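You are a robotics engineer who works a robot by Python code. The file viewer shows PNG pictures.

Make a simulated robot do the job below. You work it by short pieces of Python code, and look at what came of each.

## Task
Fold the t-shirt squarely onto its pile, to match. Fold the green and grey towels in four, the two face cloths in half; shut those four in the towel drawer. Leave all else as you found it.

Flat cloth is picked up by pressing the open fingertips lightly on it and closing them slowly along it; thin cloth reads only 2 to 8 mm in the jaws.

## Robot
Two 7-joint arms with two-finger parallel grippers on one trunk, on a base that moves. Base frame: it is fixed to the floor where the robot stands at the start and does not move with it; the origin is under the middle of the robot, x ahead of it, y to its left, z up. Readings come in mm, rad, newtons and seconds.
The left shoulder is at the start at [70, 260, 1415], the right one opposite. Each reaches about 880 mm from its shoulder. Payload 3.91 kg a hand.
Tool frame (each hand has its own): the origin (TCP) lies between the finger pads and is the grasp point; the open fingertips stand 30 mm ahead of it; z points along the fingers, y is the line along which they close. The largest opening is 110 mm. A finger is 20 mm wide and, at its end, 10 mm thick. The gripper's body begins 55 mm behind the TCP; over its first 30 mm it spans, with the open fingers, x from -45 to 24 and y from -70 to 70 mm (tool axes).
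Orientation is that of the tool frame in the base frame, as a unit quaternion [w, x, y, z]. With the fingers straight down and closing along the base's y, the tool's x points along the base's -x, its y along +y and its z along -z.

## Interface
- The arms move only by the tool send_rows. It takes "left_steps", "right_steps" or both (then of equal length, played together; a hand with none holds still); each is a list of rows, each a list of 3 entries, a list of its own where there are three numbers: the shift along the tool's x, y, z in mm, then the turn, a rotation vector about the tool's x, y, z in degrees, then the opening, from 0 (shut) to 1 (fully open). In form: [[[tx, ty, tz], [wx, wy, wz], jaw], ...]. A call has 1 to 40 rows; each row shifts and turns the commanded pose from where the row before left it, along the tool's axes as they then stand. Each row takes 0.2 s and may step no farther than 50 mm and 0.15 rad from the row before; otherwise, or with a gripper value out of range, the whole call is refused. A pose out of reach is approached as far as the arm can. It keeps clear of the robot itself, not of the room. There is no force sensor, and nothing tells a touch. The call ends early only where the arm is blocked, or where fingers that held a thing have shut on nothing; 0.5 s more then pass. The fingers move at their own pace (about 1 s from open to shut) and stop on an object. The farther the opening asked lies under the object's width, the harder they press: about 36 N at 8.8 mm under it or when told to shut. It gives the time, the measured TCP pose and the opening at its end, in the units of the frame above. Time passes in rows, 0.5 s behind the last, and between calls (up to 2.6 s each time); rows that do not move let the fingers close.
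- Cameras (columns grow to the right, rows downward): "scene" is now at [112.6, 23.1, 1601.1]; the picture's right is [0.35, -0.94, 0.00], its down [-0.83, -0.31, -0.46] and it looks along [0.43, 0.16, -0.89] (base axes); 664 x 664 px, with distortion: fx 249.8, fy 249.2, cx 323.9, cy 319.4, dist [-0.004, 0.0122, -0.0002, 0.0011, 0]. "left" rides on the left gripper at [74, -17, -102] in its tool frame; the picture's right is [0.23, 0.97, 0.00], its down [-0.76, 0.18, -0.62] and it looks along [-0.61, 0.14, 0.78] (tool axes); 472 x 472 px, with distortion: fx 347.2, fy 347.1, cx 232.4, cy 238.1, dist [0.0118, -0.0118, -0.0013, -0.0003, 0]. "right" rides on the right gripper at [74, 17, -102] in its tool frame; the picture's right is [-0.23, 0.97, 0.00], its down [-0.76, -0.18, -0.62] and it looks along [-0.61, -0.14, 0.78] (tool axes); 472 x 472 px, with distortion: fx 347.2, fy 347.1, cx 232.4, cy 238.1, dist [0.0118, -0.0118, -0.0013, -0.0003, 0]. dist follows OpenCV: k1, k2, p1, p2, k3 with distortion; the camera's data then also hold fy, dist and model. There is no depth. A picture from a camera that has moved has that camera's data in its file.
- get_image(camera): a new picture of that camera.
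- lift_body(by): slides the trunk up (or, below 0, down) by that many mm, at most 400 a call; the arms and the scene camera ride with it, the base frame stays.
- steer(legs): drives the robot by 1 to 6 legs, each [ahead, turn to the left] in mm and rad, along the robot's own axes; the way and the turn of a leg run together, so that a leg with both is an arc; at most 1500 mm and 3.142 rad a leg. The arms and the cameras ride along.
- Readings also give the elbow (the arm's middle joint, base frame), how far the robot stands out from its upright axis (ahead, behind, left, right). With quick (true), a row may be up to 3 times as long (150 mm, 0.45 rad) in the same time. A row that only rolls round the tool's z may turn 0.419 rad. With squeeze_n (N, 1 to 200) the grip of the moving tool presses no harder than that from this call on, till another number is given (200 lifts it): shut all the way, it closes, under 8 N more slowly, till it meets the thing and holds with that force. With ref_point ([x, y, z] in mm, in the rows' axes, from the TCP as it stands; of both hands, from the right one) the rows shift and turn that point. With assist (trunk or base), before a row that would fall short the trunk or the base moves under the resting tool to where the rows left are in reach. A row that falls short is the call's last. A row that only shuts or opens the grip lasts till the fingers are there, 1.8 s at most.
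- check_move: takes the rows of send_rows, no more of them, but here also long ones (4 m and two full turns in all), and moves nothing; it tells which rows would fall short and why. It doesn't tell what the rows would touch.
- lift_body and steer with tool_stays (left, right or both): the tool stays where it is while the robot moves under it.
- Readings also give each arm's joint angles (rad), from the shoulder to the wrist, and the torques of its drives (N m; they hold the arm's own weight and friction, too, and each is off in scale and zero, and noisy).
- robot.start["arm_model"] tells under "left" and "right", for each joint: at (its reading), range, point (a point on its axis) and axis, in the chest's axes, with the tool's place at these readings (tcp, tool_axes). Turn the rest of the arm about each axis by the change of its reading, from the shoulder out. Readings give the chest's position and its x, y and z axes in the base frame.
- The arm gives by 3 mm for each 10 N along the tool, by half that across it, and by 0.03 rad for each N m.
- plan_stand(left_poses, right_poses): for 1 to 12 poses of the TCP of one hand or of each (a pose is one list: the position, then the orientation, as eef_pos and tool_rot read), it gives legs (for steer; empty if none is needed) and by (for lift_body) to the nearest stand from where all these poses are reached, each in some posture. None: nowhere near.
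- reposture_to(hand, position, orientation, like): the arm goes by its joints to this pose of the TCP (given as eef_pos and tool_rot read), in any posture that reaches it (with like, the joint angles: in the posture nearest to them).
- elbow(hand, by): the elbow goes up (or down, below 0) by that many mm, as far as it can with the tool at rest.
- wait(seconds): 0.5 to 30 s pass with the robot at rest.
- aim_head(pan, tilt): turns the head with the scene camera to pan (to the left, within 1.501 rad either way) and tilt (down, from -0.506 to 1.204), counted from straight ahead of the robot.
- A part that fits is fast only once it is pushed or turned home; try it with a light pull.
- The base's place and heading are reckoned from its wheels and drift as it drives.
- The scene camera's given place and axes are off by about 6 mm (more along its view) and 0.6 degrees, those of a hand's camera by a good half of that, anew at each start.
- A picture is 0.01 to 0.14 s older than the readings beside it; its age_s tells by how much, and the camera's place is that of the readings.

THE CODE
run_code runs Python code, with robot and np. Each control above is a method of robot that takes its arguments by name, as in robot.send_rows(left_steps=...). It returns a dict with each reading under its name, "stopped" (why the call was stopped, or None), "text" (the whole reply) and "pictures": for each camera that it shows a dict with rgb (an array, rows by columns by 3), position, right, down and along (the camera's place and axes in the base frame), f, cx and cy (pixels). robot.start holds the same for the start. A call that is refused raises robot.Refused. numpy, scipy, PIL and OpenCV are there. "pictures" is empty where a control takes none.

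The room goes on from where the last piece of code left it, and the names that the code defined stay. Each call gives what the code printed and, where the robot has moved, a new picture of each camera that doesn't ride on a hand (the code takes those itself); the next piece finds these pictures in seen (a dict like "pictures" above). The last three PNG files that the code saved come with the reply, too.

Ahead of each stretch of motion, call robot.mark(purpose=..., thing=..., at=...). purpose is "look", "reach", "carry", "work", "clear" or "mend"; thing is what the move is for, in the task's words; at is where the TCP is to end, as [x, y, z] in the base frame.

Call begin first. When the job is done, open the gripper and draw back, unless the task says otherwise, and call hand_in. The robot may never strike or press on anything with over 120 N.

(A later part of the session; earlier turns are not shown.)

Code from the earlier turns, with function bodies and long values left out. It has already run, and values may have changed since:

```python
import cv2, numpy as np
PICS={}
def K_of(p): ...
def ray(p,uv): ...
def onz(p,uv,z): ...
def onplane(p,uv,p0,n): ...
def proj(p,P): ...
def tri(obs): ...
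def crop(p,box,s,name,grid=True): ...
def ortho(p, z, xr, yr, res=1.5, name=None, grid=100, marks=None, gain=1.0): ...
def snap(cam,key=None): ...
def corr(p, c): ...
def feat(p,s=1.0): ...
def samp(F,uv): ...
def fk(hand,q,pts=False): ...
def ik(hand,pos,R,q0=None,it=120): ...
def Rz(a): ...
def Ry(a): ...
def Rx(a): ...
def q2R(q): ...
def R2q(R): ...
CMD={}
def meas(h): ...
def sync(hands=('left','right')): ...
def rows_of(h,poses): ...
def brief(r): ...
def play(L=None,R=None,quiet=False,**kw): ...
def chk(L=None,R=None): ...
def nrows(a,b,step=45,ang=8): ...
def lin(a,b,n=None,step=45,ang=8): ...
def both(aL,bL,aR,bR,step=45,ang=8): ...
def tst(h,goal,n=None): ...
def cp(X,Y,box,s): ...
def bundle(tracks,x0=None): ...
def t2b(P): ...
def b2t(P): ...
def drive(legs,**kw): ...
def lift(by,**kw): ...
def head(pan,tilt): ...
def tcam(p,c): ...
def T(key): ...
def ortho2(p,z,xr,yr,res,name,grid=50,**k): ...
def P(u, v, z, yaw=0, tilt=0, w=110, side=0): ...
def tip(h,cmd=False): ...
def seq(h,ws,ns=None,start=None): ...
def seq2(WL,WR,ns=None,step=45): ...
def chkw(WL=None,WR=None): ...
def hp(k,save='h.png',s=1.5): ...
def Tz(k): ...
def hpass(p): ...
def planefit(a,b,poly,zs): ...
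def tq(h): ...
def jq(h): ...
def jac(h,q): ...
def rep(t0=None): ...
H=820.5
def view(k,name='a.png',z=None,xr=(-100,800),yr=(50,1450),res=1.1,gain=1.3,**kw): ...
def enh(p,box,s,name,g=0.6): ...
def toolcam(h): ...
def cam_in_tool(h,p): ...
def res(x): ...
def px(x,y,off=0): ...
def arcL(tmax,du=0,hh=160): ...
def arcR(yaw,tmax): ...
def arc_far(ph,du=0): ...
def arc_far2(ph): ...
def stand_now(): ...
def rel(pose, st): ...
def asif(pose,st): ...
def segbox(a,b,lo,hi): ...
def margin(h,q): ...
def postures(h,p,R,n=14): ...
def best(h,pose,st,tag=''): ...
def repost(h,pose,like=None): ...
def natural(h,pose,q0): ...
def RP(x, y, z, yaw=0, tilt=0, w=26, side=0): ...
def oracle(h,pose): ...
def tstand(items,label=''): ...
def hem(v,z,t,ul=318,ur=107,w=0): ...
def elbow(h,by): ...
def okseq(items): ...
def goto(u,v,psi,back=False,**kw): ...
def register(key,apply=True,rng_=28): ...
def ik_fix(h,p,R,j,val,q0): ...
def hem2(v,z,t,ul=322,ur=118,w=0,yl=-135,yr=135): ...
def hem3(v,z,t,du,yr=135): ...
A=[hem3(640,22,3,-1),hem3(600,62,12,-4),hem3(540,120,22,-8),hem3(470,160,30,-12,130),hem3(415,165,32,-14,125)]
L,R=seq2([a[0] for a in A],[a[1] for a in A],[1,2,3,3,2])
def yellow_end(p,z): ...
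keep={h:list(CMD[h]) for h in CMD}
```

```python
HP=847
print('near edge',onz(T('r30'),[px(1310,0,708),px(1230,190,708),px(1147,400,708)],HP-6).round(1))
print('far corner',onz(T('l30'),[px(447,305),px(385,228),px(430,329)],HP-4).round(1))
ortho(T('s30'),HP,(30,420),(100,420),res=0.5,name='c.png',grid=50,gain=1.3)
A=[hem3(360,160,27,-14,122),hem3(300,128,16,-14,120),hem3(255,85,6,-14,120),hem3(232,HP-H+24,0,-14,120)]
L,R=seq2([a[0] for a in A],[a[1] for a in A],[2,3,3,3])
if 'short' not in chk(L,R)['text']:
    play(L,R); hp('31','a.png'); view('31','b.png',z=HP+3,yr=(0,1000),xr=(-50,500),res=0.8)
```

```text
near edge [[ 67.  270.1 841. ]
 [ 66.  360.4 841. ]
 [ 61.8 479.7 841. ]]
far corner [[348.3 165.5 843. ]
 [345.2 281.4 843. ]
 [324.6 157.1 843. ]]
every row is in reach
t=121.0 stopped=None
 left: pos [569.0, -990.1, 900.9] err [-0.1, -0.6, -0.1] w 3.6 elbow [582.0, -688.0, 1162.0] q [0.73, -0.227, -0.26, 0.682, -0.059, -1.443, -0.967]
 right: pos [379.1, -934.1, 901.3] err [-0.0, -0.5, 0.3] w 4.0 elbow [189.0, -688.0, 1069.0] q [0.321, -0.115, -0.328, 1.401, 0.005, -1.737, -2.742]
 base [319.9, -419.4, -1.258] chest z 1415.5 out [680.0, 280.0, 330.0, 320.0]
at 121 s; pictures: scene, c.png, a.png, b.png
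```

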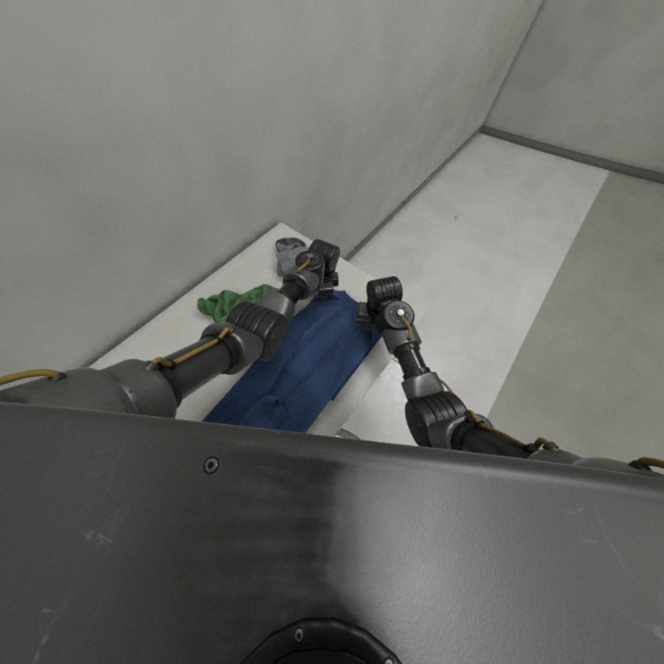

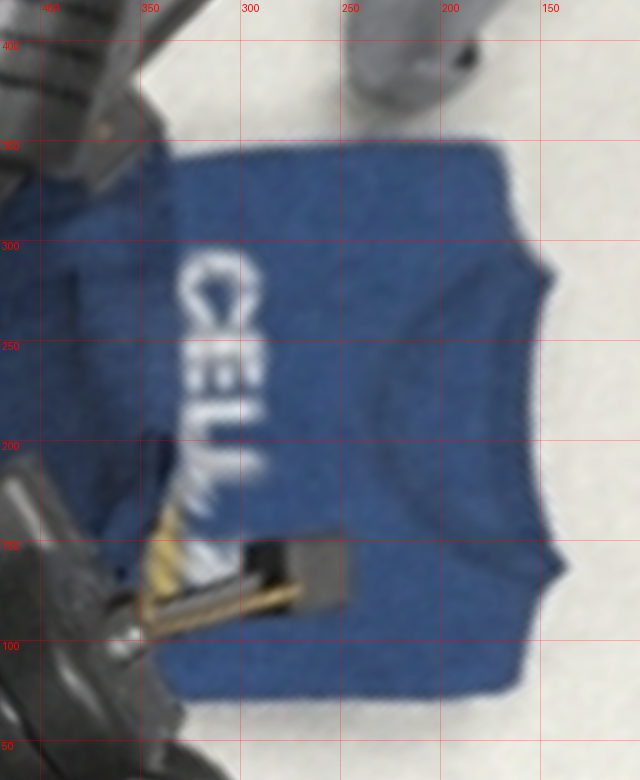

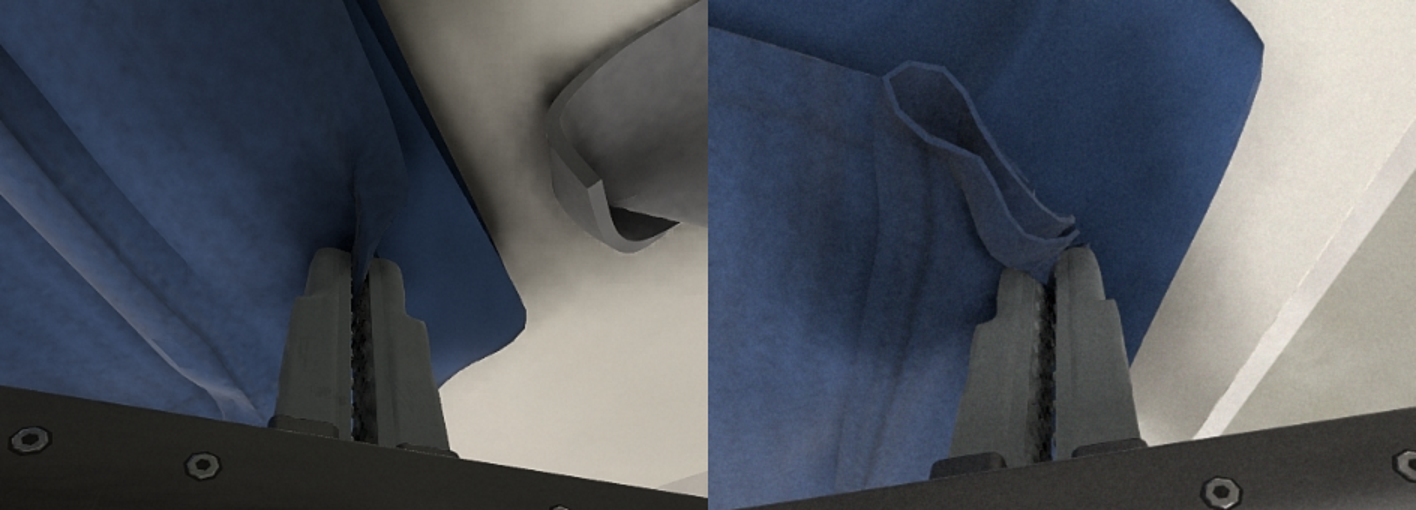

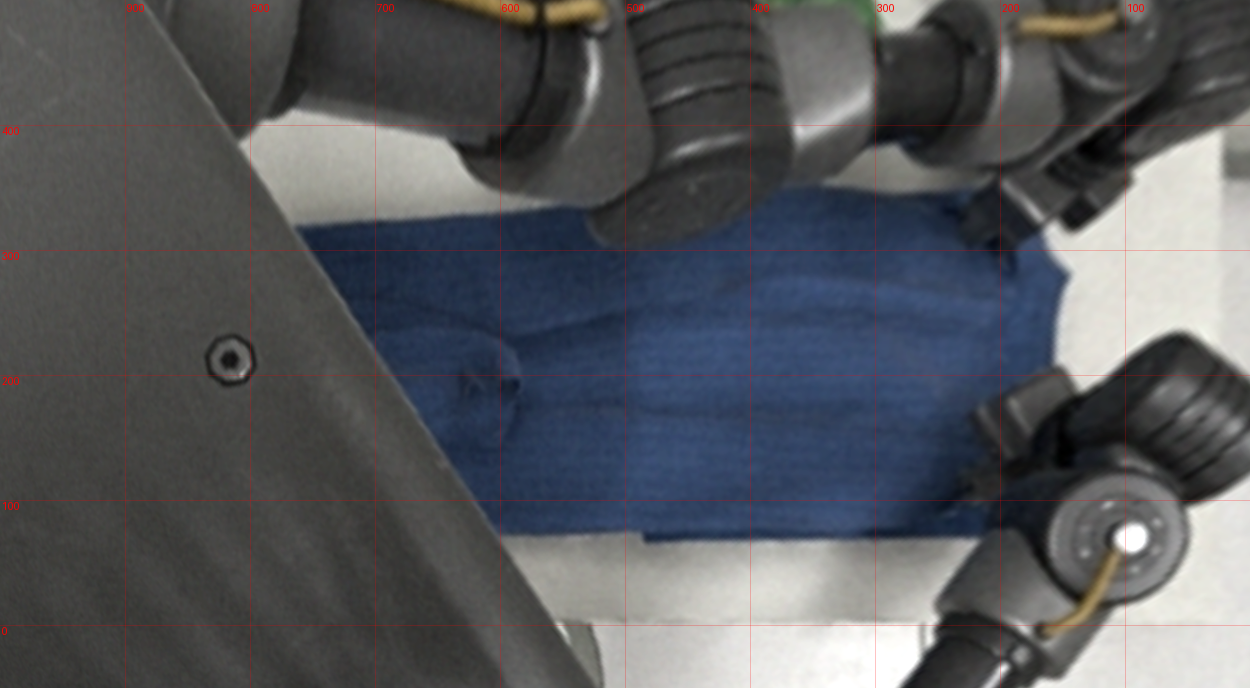

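```python
WL=[P(303,224,HP+10,-135,0,0),P(318,209,HP+10,-135,0,48),P(322,212,HP+45,-135,5,52,-5),P(325,260,HP+95,-125,12,45,-12)]
WR=[P(104,227,HP+10,125,0,0),P(88,214,HP+10,125,0,48),P(85,215,HP+45,122,5,52,-5),P(95,255,HP+95,110,12,45,-12)]
L,R=seq2(WL,WR,[2,5,2,2])
if 'short' not in chk(L,R)['text']:
    play(L[:2],R[:2],quiet=True); rep()
    robot.mark(purpose='clear',thing='t-shirt',at=L[-1][0].tolist())
    play(L[2:],R[2:]); hp('32','a.png'); view('32','b.png',z=HP+3,yr=(0,1000),xr=(-50,500),res=0.8)
```

```text
left hand would fall short: row 7 (row 7: the arm is stretched; short by 6.0 mm and 0.0 rad; another posture of the arm reaches the last pose; with assist the robot looks for a place from which the rows are in reach)
at 121 s; pictures: scene
```

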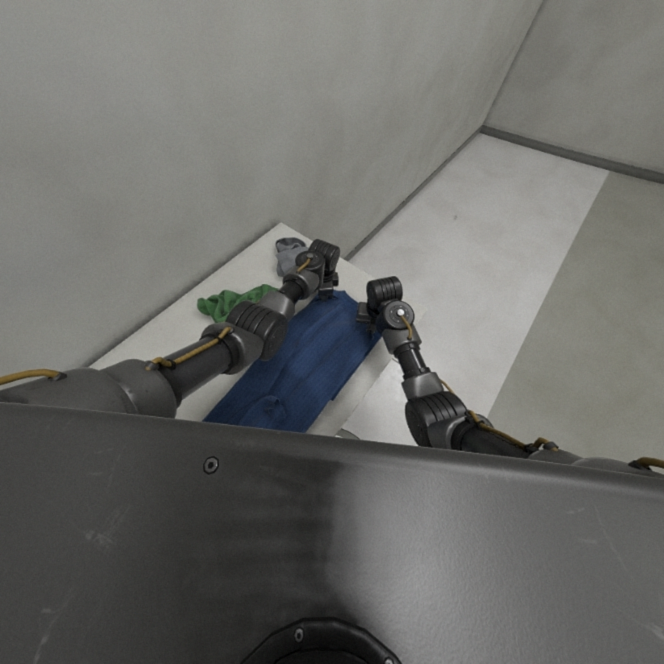

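```python
WL=[P(303,224,HP+10,-135,1,0,-2),P(317,210,HP+11,-135,3,48,-5),P(321,213,HP+45,-135,5,52,-7),P(325,260,HP+95,-125,12,45,-12)]
L,R=seq2(WL,WR,[2,5,2,2])
if 'short' not in chk(L,R)['text']:
    play(L[:2],R[:2],quiet=True); rep()
    robot.mark(purpose='clear',thing='t-shirt',at=L[-1][0].tolist())
    play(L[2:],R[2:]); hp('32','a.png'); view('32','b.png',z=HP+3,yr=(0,1000),xr=(-50,500),res=0.8)
```

```text
every row is in reach
left cmd [303. 224. 857.] err [1.5 2.8 7.7] w 3.6 tq [16.31 -7.3  -0.01  3.35 -0.28  0.9   0.04]
right cmd [104. 227. 857.] err [1.8 2.8 6.9] w 4.0 tq [12.14 -0.92  0.83  3.38  0.   -0.02 -0.07]
t=125.3 stopped=None
 left: pos [593.0, -956.8, 971.1] err [0.6, 0.5, 0.4] w 44.3 elbow [617.0, -607.0, 1096.0] q [0.49, -0.052, -0.489, 1.396, 0.061, -1.623, -0.796]
 right: pos [369.4, -900.5, 971.3] err [-0.1, 0.1, 0.6] w 45.4 elbow [140.0, -642.0, 1047.0] q [0.159, -0.023, -0.405, 1.868, -0.14, -1.731, -2.342]
 base [319.9, -419.3, -1.258] chest z 1415.4 out [640.0, 280.0, 320.0, 320.0]
at 125 s; pictures: scene, a.png, b.png
```

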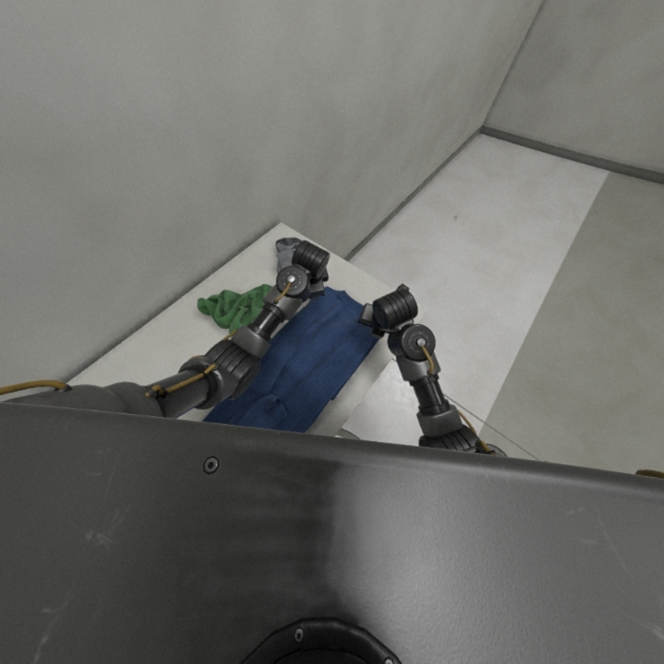

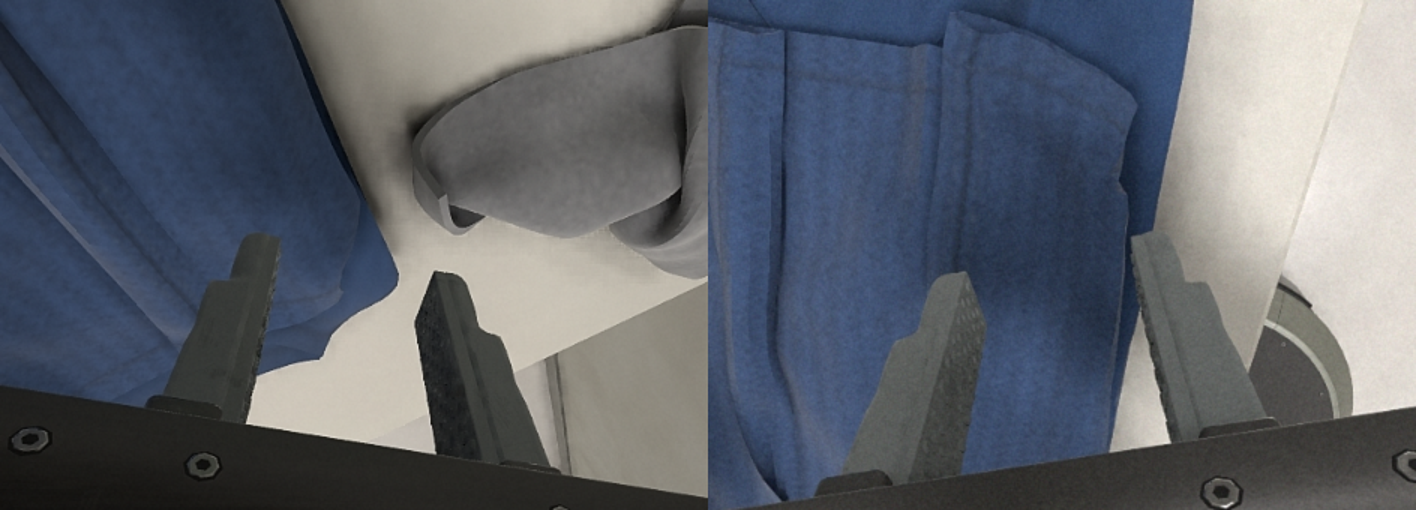

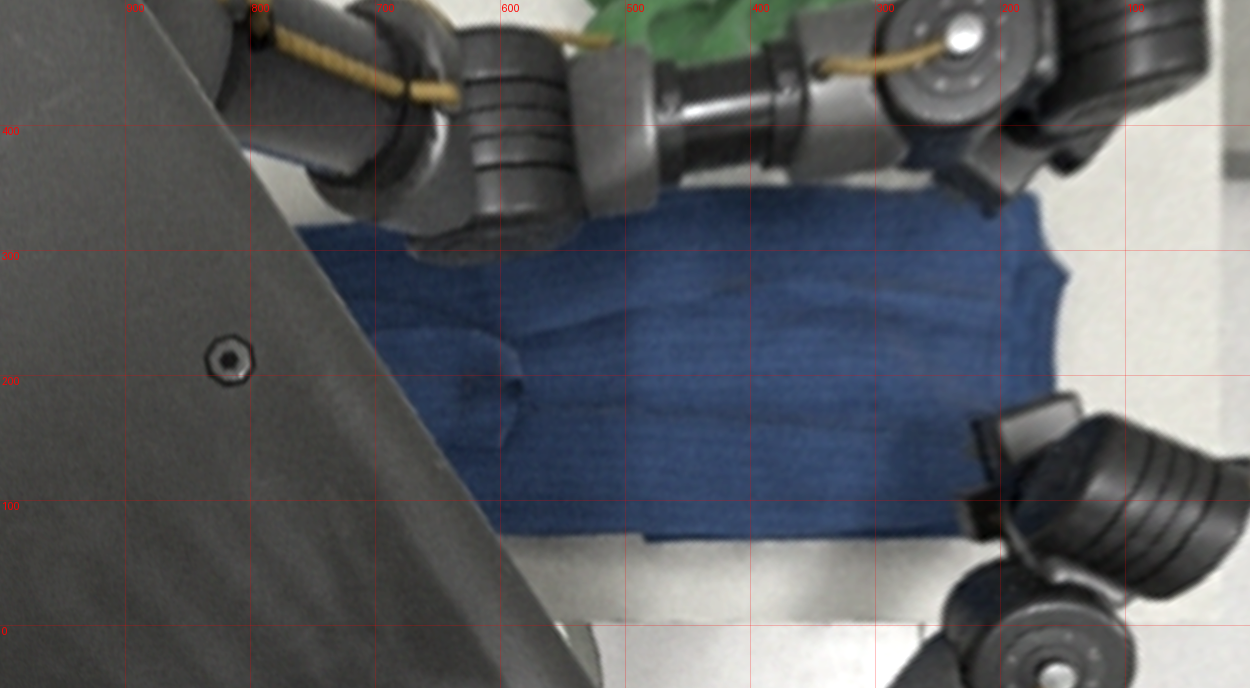

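```python
def col(v,z,sl,sr,tr,tl=0,du=0,w=0,ul=285,ur=132):
    # sl, sr: lean along the fold (+ = fingers toward +v); tr, tl: lean across (+ = toward +u)
    return P(ul+du,v,H+z,180,tl,w,sl),P(ur+du,v,H+z,0,tr,w,sr)
def plan(S0,psd,vb1,vb2,pse,tr=45,du=-25,va=640,sm=-20):
    d=np.array([np.cos(np.radians(psd)),np.sin(np.radians(psd))])
    Sa=(S0[0],S0[1],psd,S0[3]); D1=(vb1-S0[1])/d[1]; D2=(vb2-S0[1])/d[1]
    Sb=(S0[0]+D1*d[0],vb1,psd,S0[3]); Sc=(S0[0]+D2*d[0],vb2,psd,S0[3]); Sd=(Sc[0],Sc[1],pse,S0[3])
    vm=va+vb1-S0[1]; dm=du+D1*d[0]
    mid=lambda A,B:tuple((np.array(A)+np.array(B))/2)
    A=col(va,205,sm,sm*.5,tr,10,du); B=col(vm,205,sm,sm*.5,tr,10,dm)
    it=[(*col(865,50,0,0,15),S0),(*col(865,0,0,0,15),S0),(*col(800,100,-10,-5,28,5,du*.3),S0),(*A,S0),(*A,mid(S0,Sa)),(*A,Sa),(*B,Sb),(*B,Sc),(*B,mid(Sc,Sd)),(*B,Sd),(*col(260,160,-8,0,30,5),Sd),(*col(200,105,0,8,20),Sd),(*col(165,55,10,15,12),Sd)]
    return it,Sd
for S0,psd,vb1,vb2,pse in (((-160,1090,-48,1415),-84,790,630,-58),((-175,1090,-46,1415),-81,790,630,-58)):
    it,Sd=plan(S0,psd,vb1,vb2,pse); print(np.round(Sd)); tstand(it)
```

```text
[-112.  630.  -58. 1415.]
 L [[465, 180], [465, 180], [503, 133], [605, 14], [571, 200], [481, 367], [481, 367], [320, 367], [394, 286], [448, 190], [519, 140], [575, 109], [609, 87]]
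  R [[357, 61], [357, 61], [395, 9], [495, -115], [506, 44], [468, 198], [468, 198], [307, 198], [344, 124], [363, 44], [435, -2], [492, -32], [527, -49]]
left hand would fall short: row 8 (row 8: joint 4 at its end (1 is at the shoulder); short by 8.0 mm and 0.0 rad; another posture of the arm reaches the last pose; with assist the robot looks for a place from which the rows are in reach)
right hand would fall short: row 4 (row 4: the arm would meet the robot's body; short by 119.0 mm and 0.192 rad; another posture of the arm reaches the last pose; with assist the robot looks for a place from which the rows are in reach)
[-102.  630.  -58. 1415.]
 L [[481, 175], [481, 175], [517, 126], [615, 4], [585, 189], [502, 356], [502, 356], [340, 356], [404, 281], [452, 195], [514, 132], [570, 100], [604, 79]]
  R [[370, 59], [370, 59], [405, 6], [501, -121], [515, 35], [480, 188], [480, 188], [318, 188], [349, 121], [366, 49], [430, -10], [487, -40], [522, -57]]
right hand would fall short: row 4 (row 4: the arm would meet the robot's body; short by 112.0 mm and 0.192 rad; another posture of the arm reaches the last pose; with assist the robot looks for a place from which the rows are in reach)
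at 125 s; pictures: scene
```

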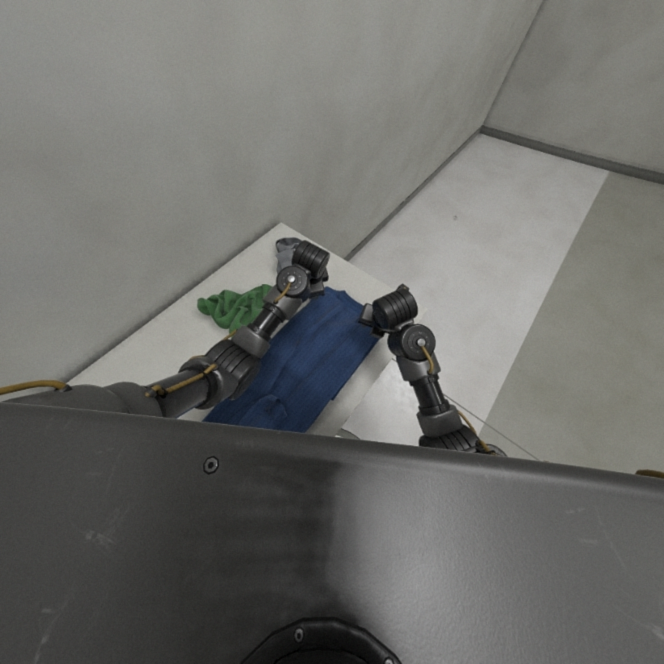

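```python
def plan(S0,psd,vb1,vb2,pse,tr=45,du=-25,va=640,sl=-20,sr=-10,zt=205):
    d=np.array([np.cos(np.radians(psd)),np.sin(np.radians(psd))])
    Sa=(S0[0],S0[1],psd,S0[3]); D1=(vb1-S0[1])/d[1]; D2=(vb2-S0[1])/d[1]
    Sb=(S0[0]+D1*d[0],vb1,psd,S0[3]); Sc=(S0[0]+D2*d[0],vb2,psd,S0[3]); Sd=(Sc[0],Sc[1],pse,S0[3])
    vm=va+vb1-S0[1]; dm=du+D1*d[0]
    mid=lambda A,B:tuple((np.array(A)+np.array(B))/2)
    A=col(va,zt,sl,sr,tr,10,du); B=col(vm,zt,sl,sr,tr,10,dm)
    it=[(*col(865,50,0,0,15),S0),(*col(865,0,0,0,15),S0),(*col(800,100,sl/2,sr/2,28,5,du*.3),S0),(*col((800+va)/2,170,sl*.8,sr*.8,tr*.85,8,du*.7),S0),(*A,S0),(*A,mid(S0,Sa)),(*A,Sa),(*B,Sb),(*B,Sc),(*B,mid(Sc,Sd)),(*B,Sd),(*col(260,160,sl*.4,sr*.4,30,5),Sd),(*col(200,105,0,0,20),Sd),(*col(165,55,10,12,12),Sd)]
    return it,Sd
for tr,sr,zt in ((45,-10,205),(45,-25,205),(35,-25,205),(45,-25,180),(35,-35,190)):
    it,Sd=plan((-170,1090,-50,1415),-82,800,650,-60,tr=tr,sr=sr,zt=zt,va=630); print(tr,sr,zt,okseq(it))
```

```text
45 -10 205 r:1, 4  meet the robot's body
45 -25 205 r:1, 13, 14  meet the robot's body
35 -25 205 r:1, 12, 13, 14  meet the robot's body
45 -25 180 r:1, 13, 14  meet the robot's body
35 -35 190 r:1, 13, 14  meet the robot's body
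at 125 s; pictures: scene
```

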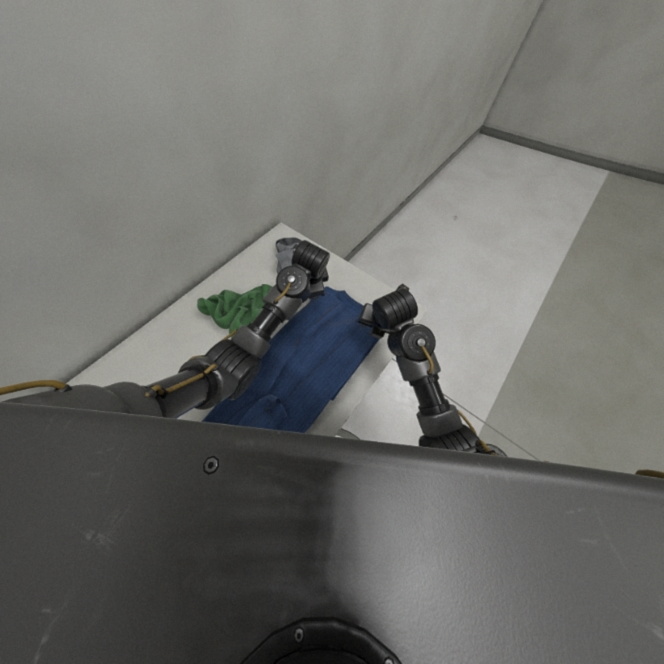

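```python
robot.mark(purpose='reach',thing='t-shirt',at=P(132,865,H)[0].tolist())
drive([[-140,float(np.radians(-27))],[-255,0],[0,float(np.radians(38))]])
PICS['s33']=snap('scene'); register('s33'); print(stand_now())
view('33','b.png',z=H+3,yr=(50,1100),xr=(-50,500),res=0.8); hp('33','a.png'); print(tip('left'),tip('right'))
```

```text
t=130.4 stopped=None
 left: pos [720.3, -501.6, 970.6] err [0.0, 0.0, 0.0] w 44.3 elbow [677.0, -153.0, 1095.0] q [0.489, -0.052, -0.489, 1.396, 0.061, -1.623, -0.794]
 right: pos [489.9, -489.5, 970.7] err [0.0, 0.0, 0.0] w 45.4 elbow [215.0, -279.0, 1047.0] q [0.157, -0.023, -0.403, 1.868, -0.141, -1.731, -2.34]
 base [349.7, -23.9, -1.065] chest z 1415.4 out [640.0, 280.0, 320.0, 320.0]
 base in table frame [-165. 1101.] -45.5
register [1.22 1.21 0.03] {'far': (51, -0.0), 'right': (13, 0.3), 'left': (0, 0.0)}
(np.float64(-163.52816227223215), np.float64(1101.6652911188664), np.float64(-45.480918248937954), 1415.4)
[328.635 735.781 941.881] [103.562 685.73  942.015]
at 130 s; pictures: scene, b.png, a.png
```

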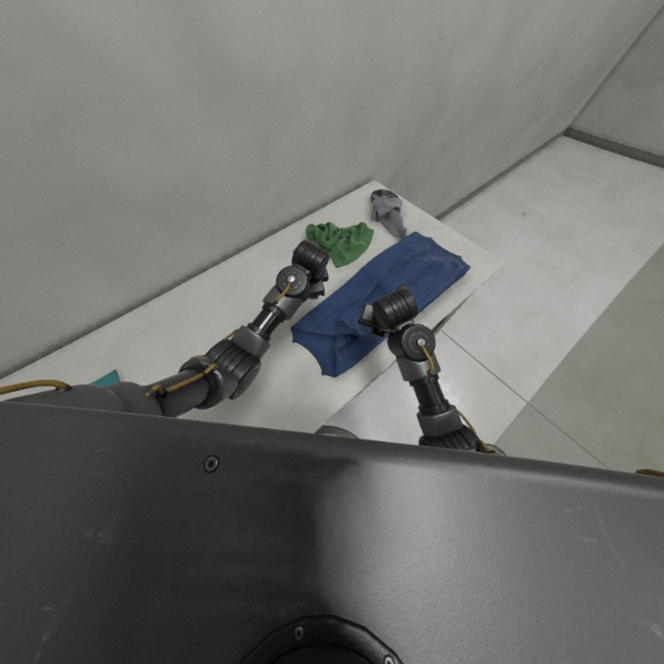

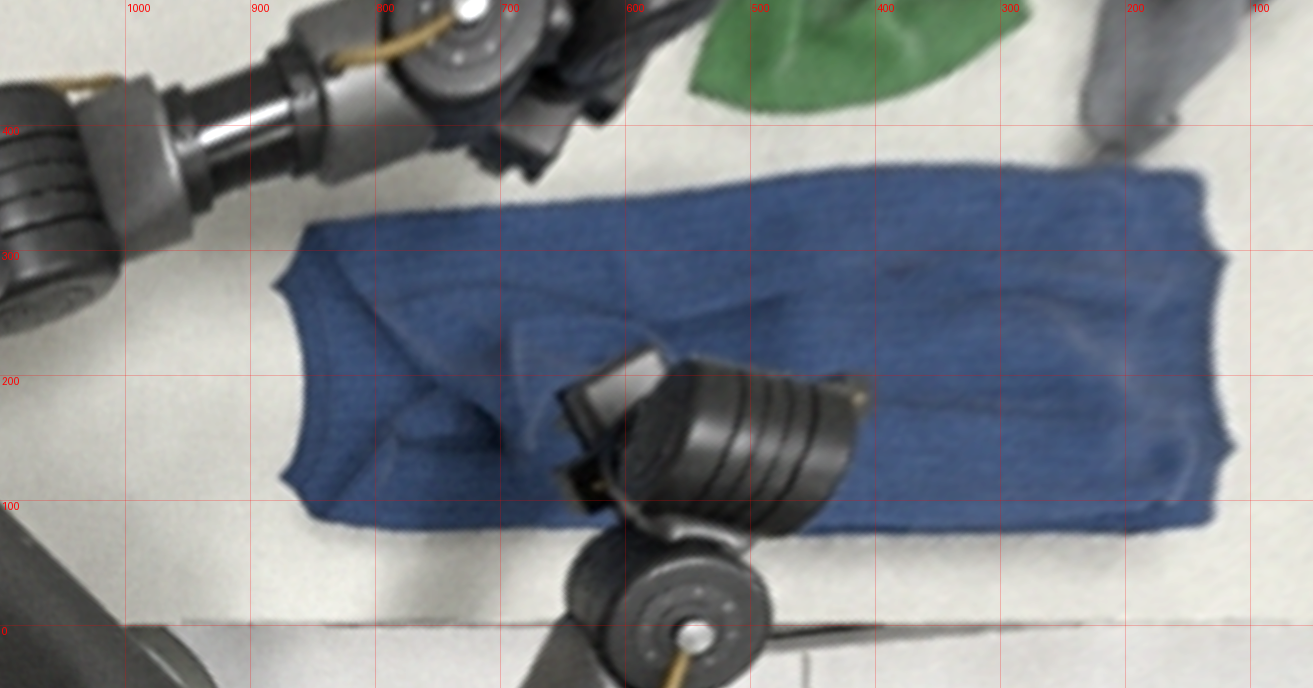

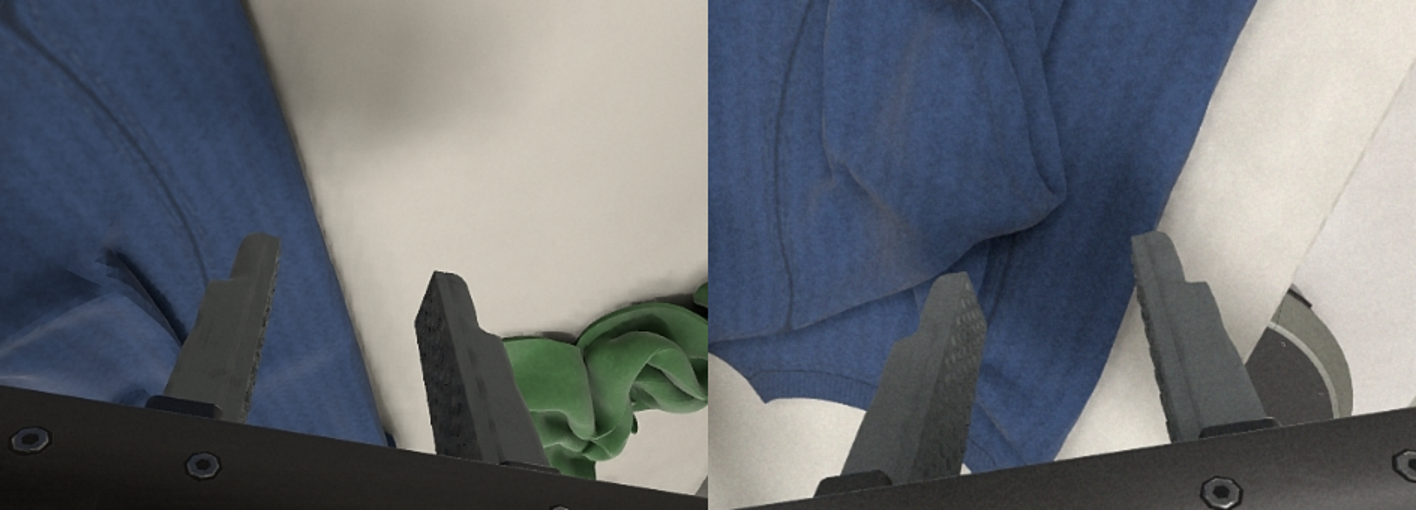

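```python
def col(v,z,sl,sr,tr,tl=0,du=0,w=0,ul=272,ur=120):
    return P(ul+du,v+3,H+z,180,tl,w,sl),P(ur+du,v-2,H+z,0,tr,w,sr)
def plan(S0,psd,vb1,vb2,pse,t0,tr=45,du=-15,va=630,sl=-20,sr=-20,zt=205,te=20,se=6):
    d=np.array([np.cos(np.radians(psd)),np.sin(np.radians(psd))])
    Sa=(S0[0],S0[1],psd,S0[3]); D1=(vb1-S0[1])/d[1]; D2=(vb2-S0[1])/d[1]
    Sb=(S0[0]+D1*d[0],vb1,psd,S0[3]); Sc=(S0[0]+D2*d[0],vb2,psd,S0[3]); Sd=(Sc[0],Sc[1],pse,S0[3])
    vm=va+vb1-S0[1]; dm=du+D1*d[0]
    mid=lambda A,B:tuple((np.array(A)+np.array(B))/2)
    A=col(va,zt,sl,sr,tr,10,du); B=col(vm,zt,sl,sr,tr,10,dm)
    it=[(*col(858,40,0,0,t0),S0),(*col(858,0,0,0,t0),S0),(*col(800,100,sl/2,sr/2,28,5,du*.3),S0),(*col((800+va)/2,170,sl*.8,sr*.8,tr*.85,8,du*.7),S0),(*A,S0),(*A,mid(S0,Sa)),(*A,Sa),(*B,Sb),(*B,Sc),(*B,mid(Sc,Sd)),(*B,Sd),(*col(260,160,sl*.4,sr*.4,35,5,15),Sd),(*col(200,105,0,0,28,0,13),Sd),(*col(165,60,10,se,te,0,13),Sd)]
    return it,Sd
S0=stand_now()
for t0,pse,vb2,te,se in ((5,-56,630,20,5),(9,-54,620,25,8),(9,-54,620,15,0),(12,-52,600,25,12)):
    it,Sd=plan(S0,-84,800,vb2,pse,t0,te=te,se=se); print(t0,pse,vb2,te,se,np.round(Sd),okseq(it))
```

```text
5 -56 630 20 5 [-114.  630.  -56. 1415.] l:5  meet the robot's body | r:7  meet the robot's body
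9 -54 620 25 8 [-113.  620.  -54. 1415.] l:5, 9  meet the robot's body | r:12, 13, 14  meet the robot's body
9 -54 620 15 0 [-113.  620.  -54. 1415.] l:5, 9  meet the robot's body | r:12, 13, 14  meet the robot's body
12 -52 600 25 12 [-111.  600.  -52. 1415.] l:5, 9, 10  meet the robot's body | r:13, 14  meet the robot's body
at 130 s; pictures: scene
```

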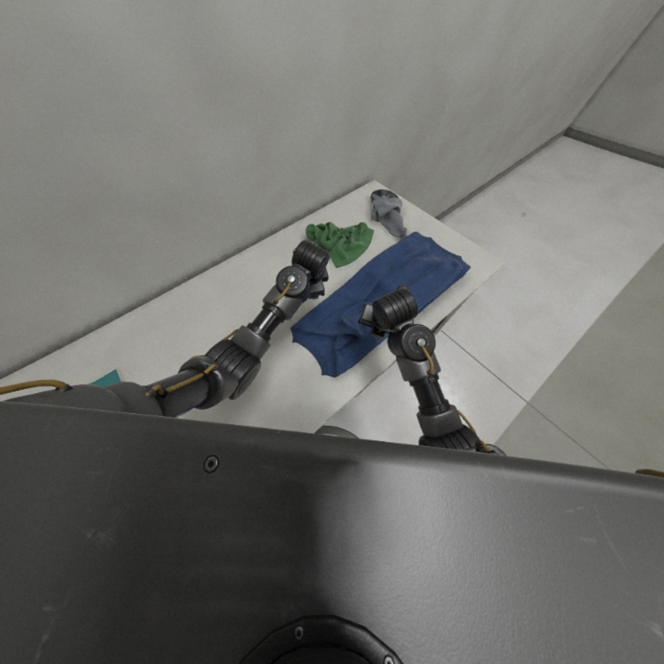

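```python
import itertools
for psd,va,vb1,vb2,pse,du in ((-82,660,790,650,-58,-20),(-82,660,780,640,-56,-25),(-80,670,780,650,-58,-20),(-82,650,800,660,-60,-25),(-80,660,790,660,-58,-25)):
    it,Sd=plan(S0,psd,vb1,vb2,pse,5,va=va,du=du,te=18,se=3,sl=-25); print(psd,va,vb1,vb2,pse,du,np.round(Sd),okseq(it))
```

```text
-82 660 790 650 -58 -20 [-100.  650.  -58. 1415.] l:5, 9  meet the robot's body | r:12  meet the robot's body
-82 660 780 640 -56 -25 [ -99.  640.  -56. 1415.] l:5, 9  meet the robot's body | r:12, 13, 14  meet the robot's body
-80 670 780 650 -58 -20 [ -84.  650.  -58. 1415.] r:12  meet the robot's body
-82 650 800 660 -60 -25 [-101.  660.  -60. 1415.] l:5  meet the robot's body | r:12  meet the robot's body
-80 660 790 660 -58 -25 [ -86.  660.  -58. 1415.] l:5, 14  meet the robot's body | r:12  meet the robot's body
at 130 s; pictures: scene
```

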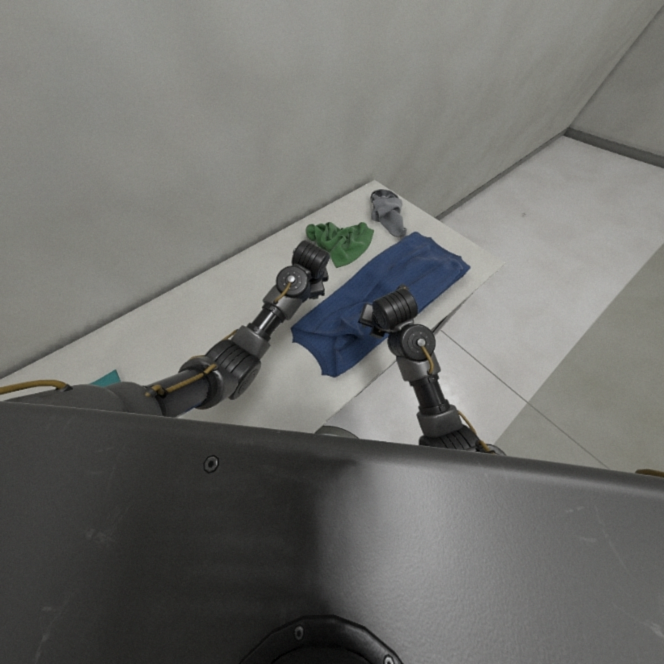

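```python
a=col(858,35,0,0,5,w=28)
L,R=seq2([a[0]],[a[1]])
if 'short' not in chk(L,R)['text']:
    play(L,R); hp('34','a.png')
    ortho(T('l34'),H+2,(220,340),(800,920),res=0.25,name='b.png',grid=20,gain=1.5)
    ortho(T('r34'),H+2,(60,180),(800,920),res=0.25,name='c.png',grid=20,gain=1.5)
```

```text
every row is in reach
t=134.3 stopped=None
 left: pos [705.0, -372.6, 885.8] err [0.2, -0.2, 0.3] w 27.4 elbow [623.0, -82.0, 1056.0] q [0.222, -0.117, -0.082, 1.497, -0.529, -1.758, -1.721]
 right: pos [554.6, -336.2, 885.5] err [0.1, -0.4, 0.1] w 29.2 elbow [249.0, -252.0, 1050.0] q [0.168, -0.105, -0.935, 1.566, 0.6, -1.679, -0.445]
 base [349.7, -23.9, -1.067] chest z 1415.4 out [540.0, 280.0, 320.0, 320.0]
at 134 s; pictures: scene, a.png, b.png, c.png
```

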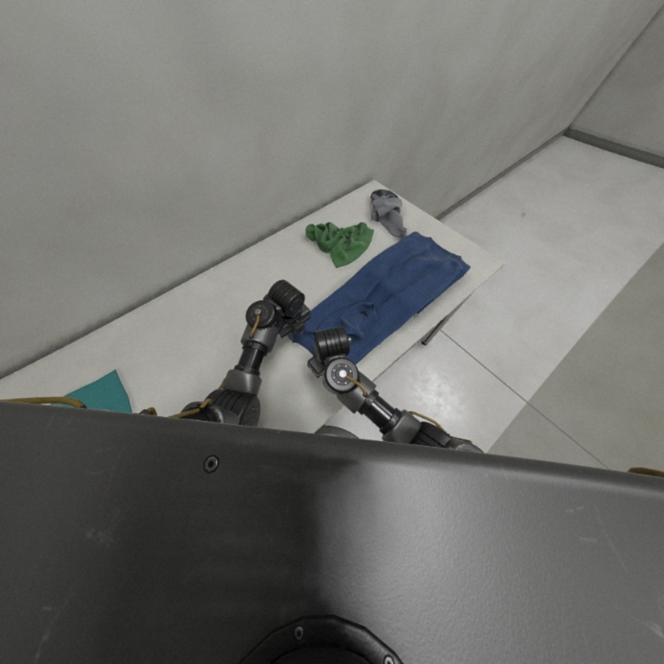

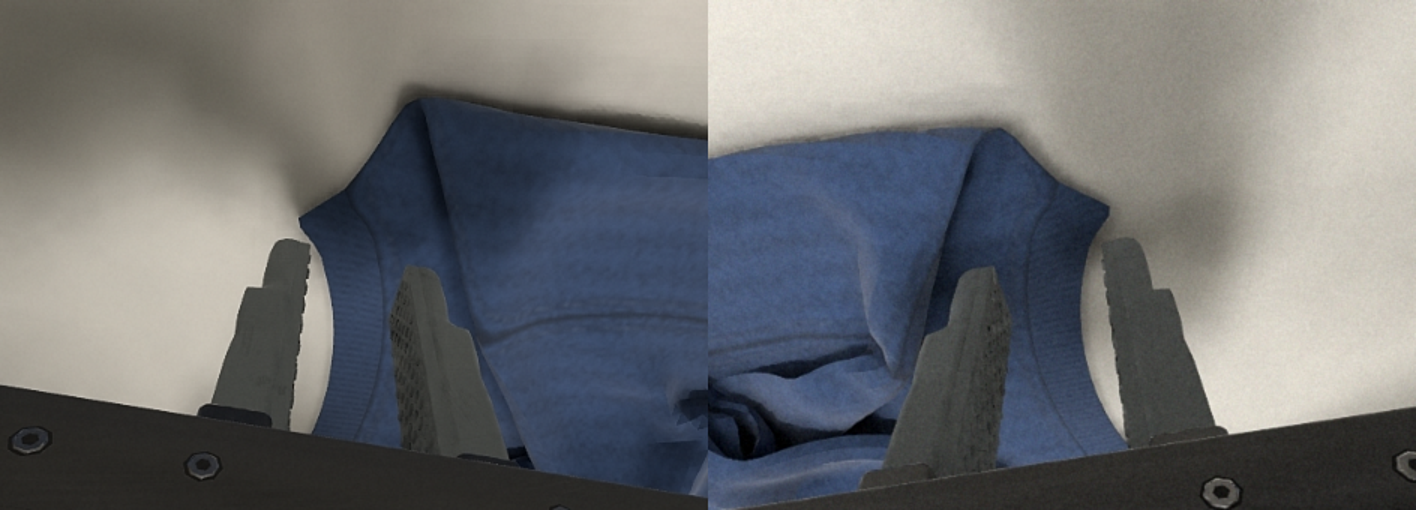

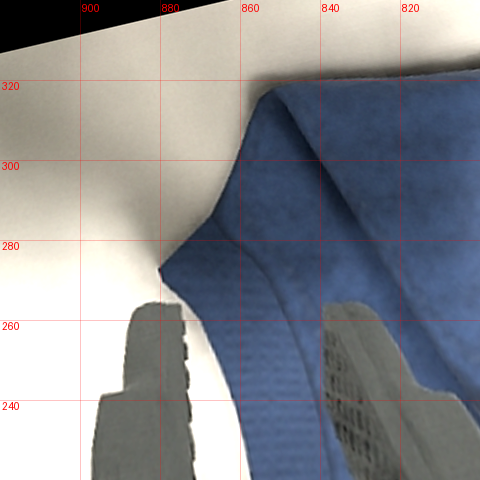

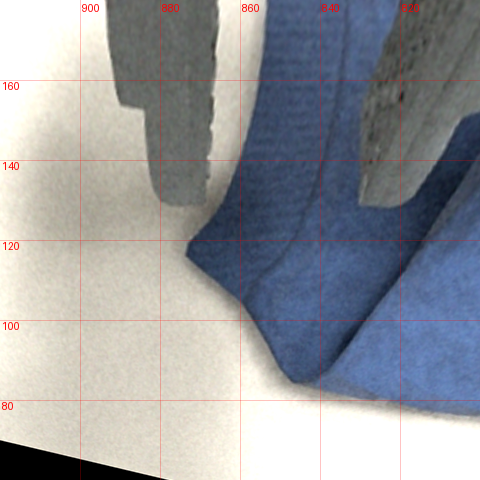

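```python
L,R=seq2([P(272,860,820.5,180,0,30)],[P(119,853,821.2,0,5,30)],[4])
if 'short' not in chk(L,R)['text']:
    play(L,R,quiet=True); rep(); hp('35','a.png')
    L,R=seq2([P(272,848,820.5,180,0,4),P(272,848,820.5,180,0,0)],[P(119,841,821.2,0,5,4),P(119,841,821.2,0,5,0)],[6,2])
    play(L,R,quiet=True); rep(); hp('36','b.png')
```

```text
every row is in reach
left cmd [272.  860.  820.5] err [-0.2  0.4  2.1] w 30.2 tq [13.17 -2.9   0.04  5.48  0.1  -0.18 -0.01]
right cmd [119.  853.  821.2] err [0.2 0.6 1.7] w 29.2 tq [ 9.91 -5.99 -0.4   6.45 -0.01 -0.12  0.03]
left cmd [272.  848.  820.5] err [-0.3  0.2  2.3] w 1.8 tq [14.33 -3.24 -0.19  5.24  0.14 -0.05  0.01]
right cmd [119.  841.  821.2] err [0.4 0.5 1.9] w 0.0 tq [ 9.37 -5.35 -0.06  5.9  -0.06 -0.16 -0.01]
at 139 s; pictures: scene, a.png, b.png
```

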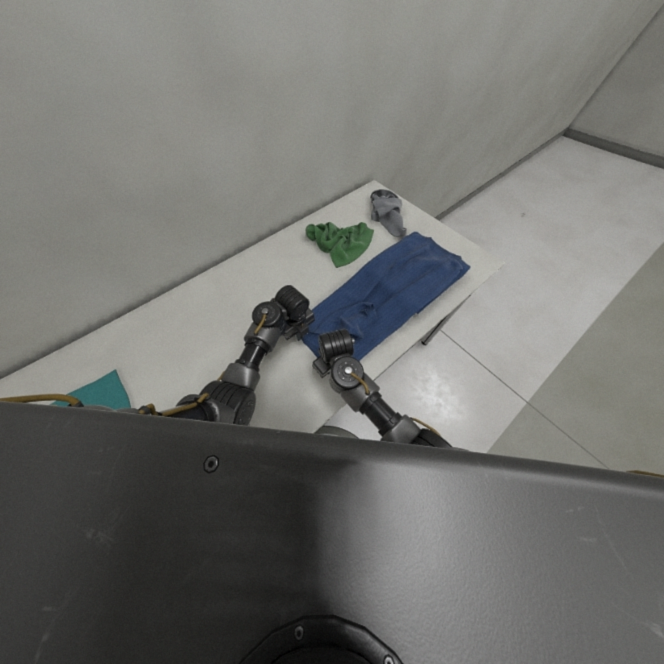

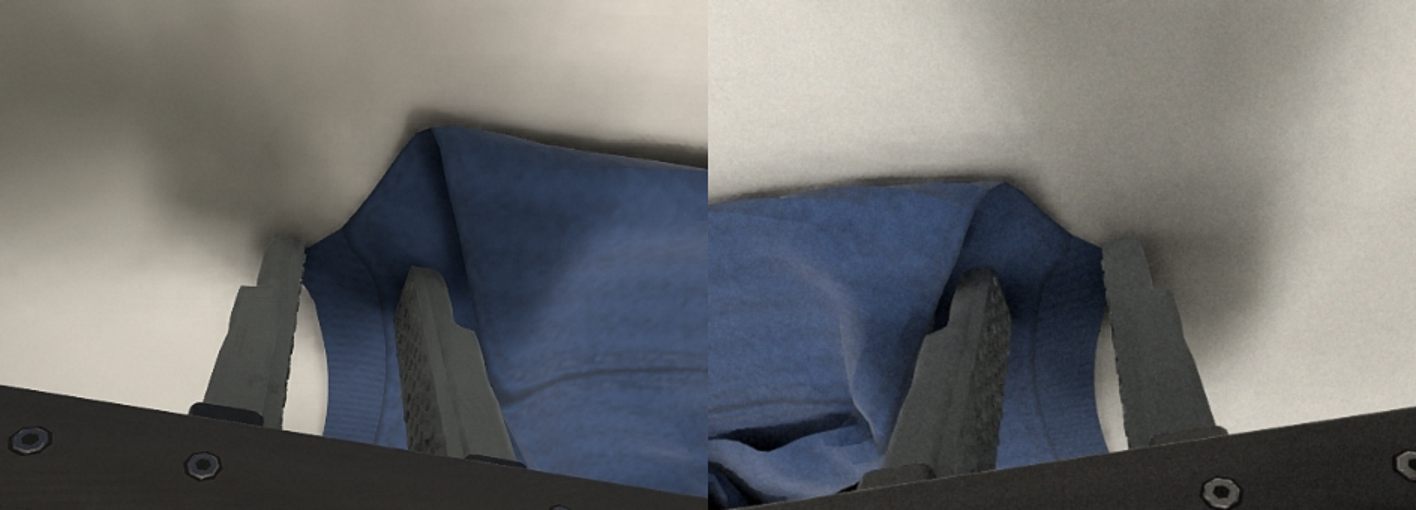

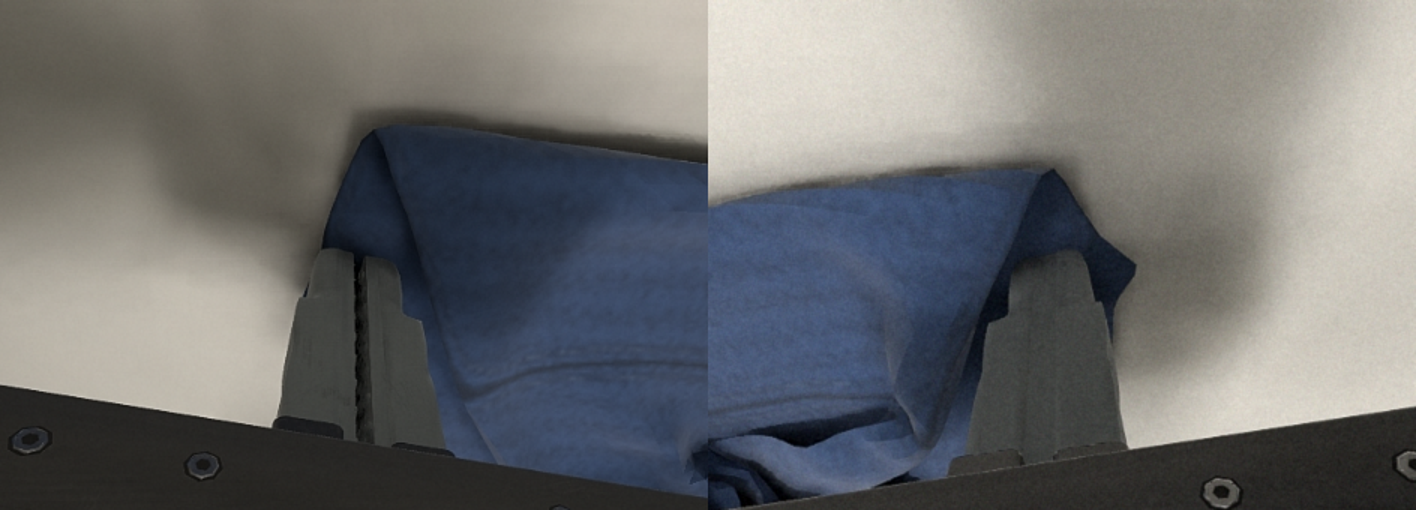

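```python
print('tip',onz(T('r36'),[px(1136,264,708),px(1055,169,708),px(1040,175,708),px(1005,265,708),px(970,350,708)],H+3).round(1))
for tl,sd in ((0,-3),(0,0),(2,-3),(3,-2)):
    W=[P(120,842,H+14,0,4,10),P(121,853,H+14,0,tl,34,sd),P(121,853,H,0,tl,34,sd),P(121,839,H,0,tl,0,sd)]
    print(tl,sd); chkw(None,W)
```

```text
tip [[116.2 863.6 823.5]
 [ 84.6 847.9 823.5]
 [ 85.2 844.1 823.5]
 [107.8 828.3 823.5]
 [135.5 808.3 823.5]]
0 -3
every row is in reach
0 0
right hand would fall short: row 2 (row 2: the arm would meet the robot's body; short by 6.0 mm and 0.035 rad; another posture of the arm reaches the last pose; with assist the robot looks for a place from which the rows are in reach)
2 -3
every row is in reach
3 -2
every row is in reach
at 139 s; pictures: scene
```

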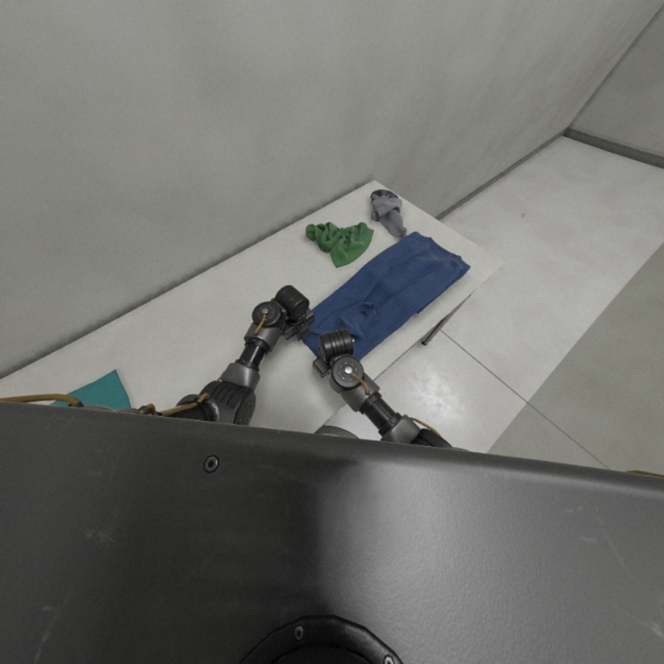

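```python
robot.mark(purpose='mend',thing='t-shirt',at=P(120,843,H)[0].tolist())
R=seq('right',[P(120,842,H+14,0,3,3),P(120,855,H+16,0,0,28,-3)],[1,3])
if 'short' not in chk(None,R)['text']:
    play(None,R,quiet=True); hp('37','a.png'); ortho(T('r37'),H+2,(60,180),(800,920),res=0.25,name='c.png',grid=20,gain=1.5)
```

```text
every row is in reach
at 140 s; pictures: scene, a.png, c.png
```

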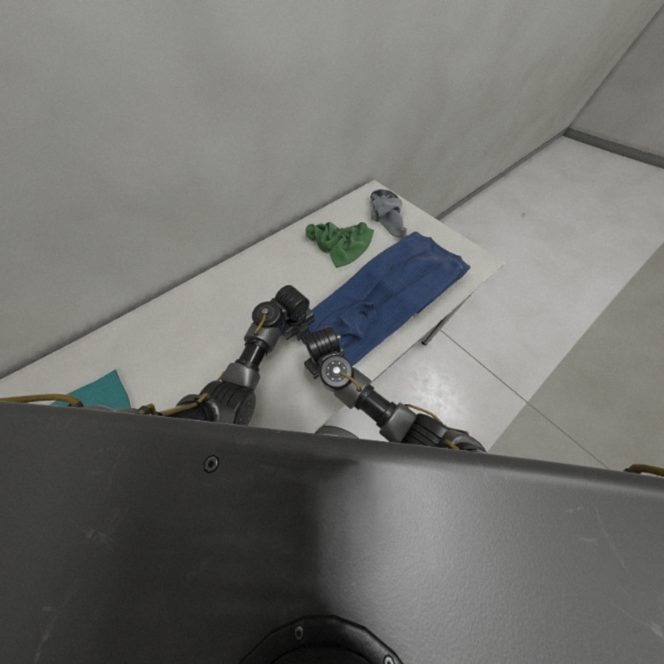

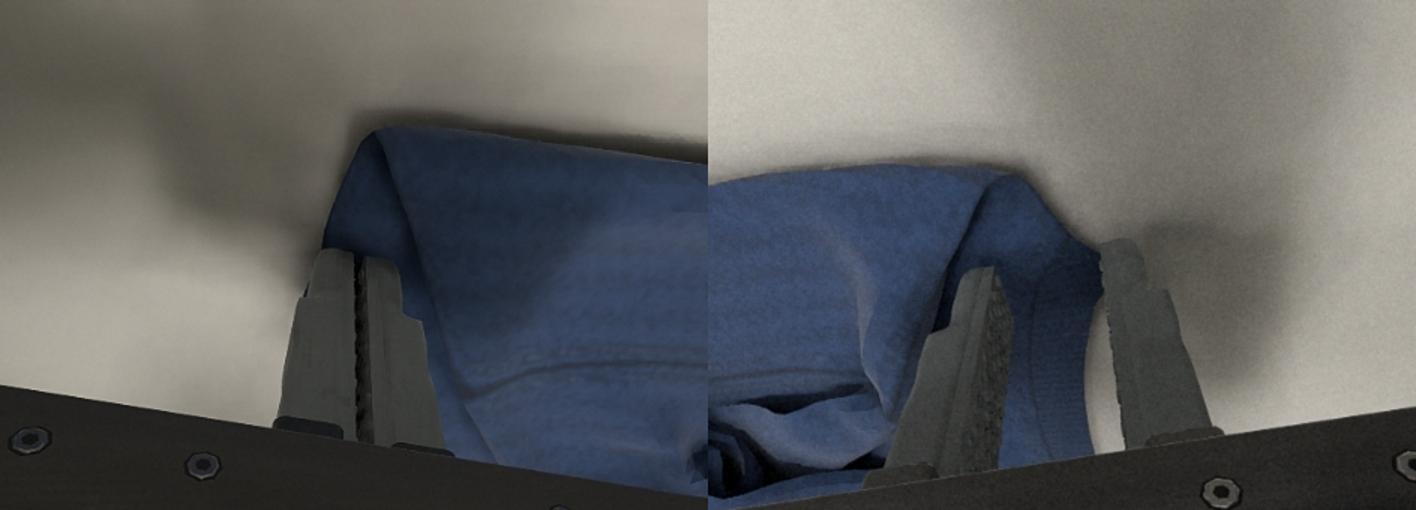

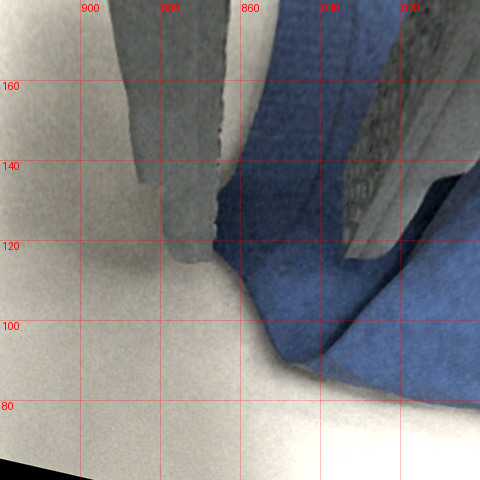

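```python
R=seq('right',[P(125.5,855,820.2,0,0,28,-3)],[3]); R2=seq('right',[P(125.5,843,820.2,0,0,4,-3),P(125.5,843,820.2,0,0,0,-3)],[6,2],start=R[-1])
if 'short' not in chk(None,R+R2)['text']:
    play(None,R,quiet=True); rep(); hp('38','a.png')
    play(None,R2,quiet=True); rep(); hp('39','b.png')
```

```text
right hand would fall short: row 2, 3 (row 2: the arm would meet the robot's body; short by 6.0 mm and 0.0 rad; another posture of the arm reaches the last pose; with assist the robot looks for a place from which the rows are in reach)
at 140 s; pictures: scene
```

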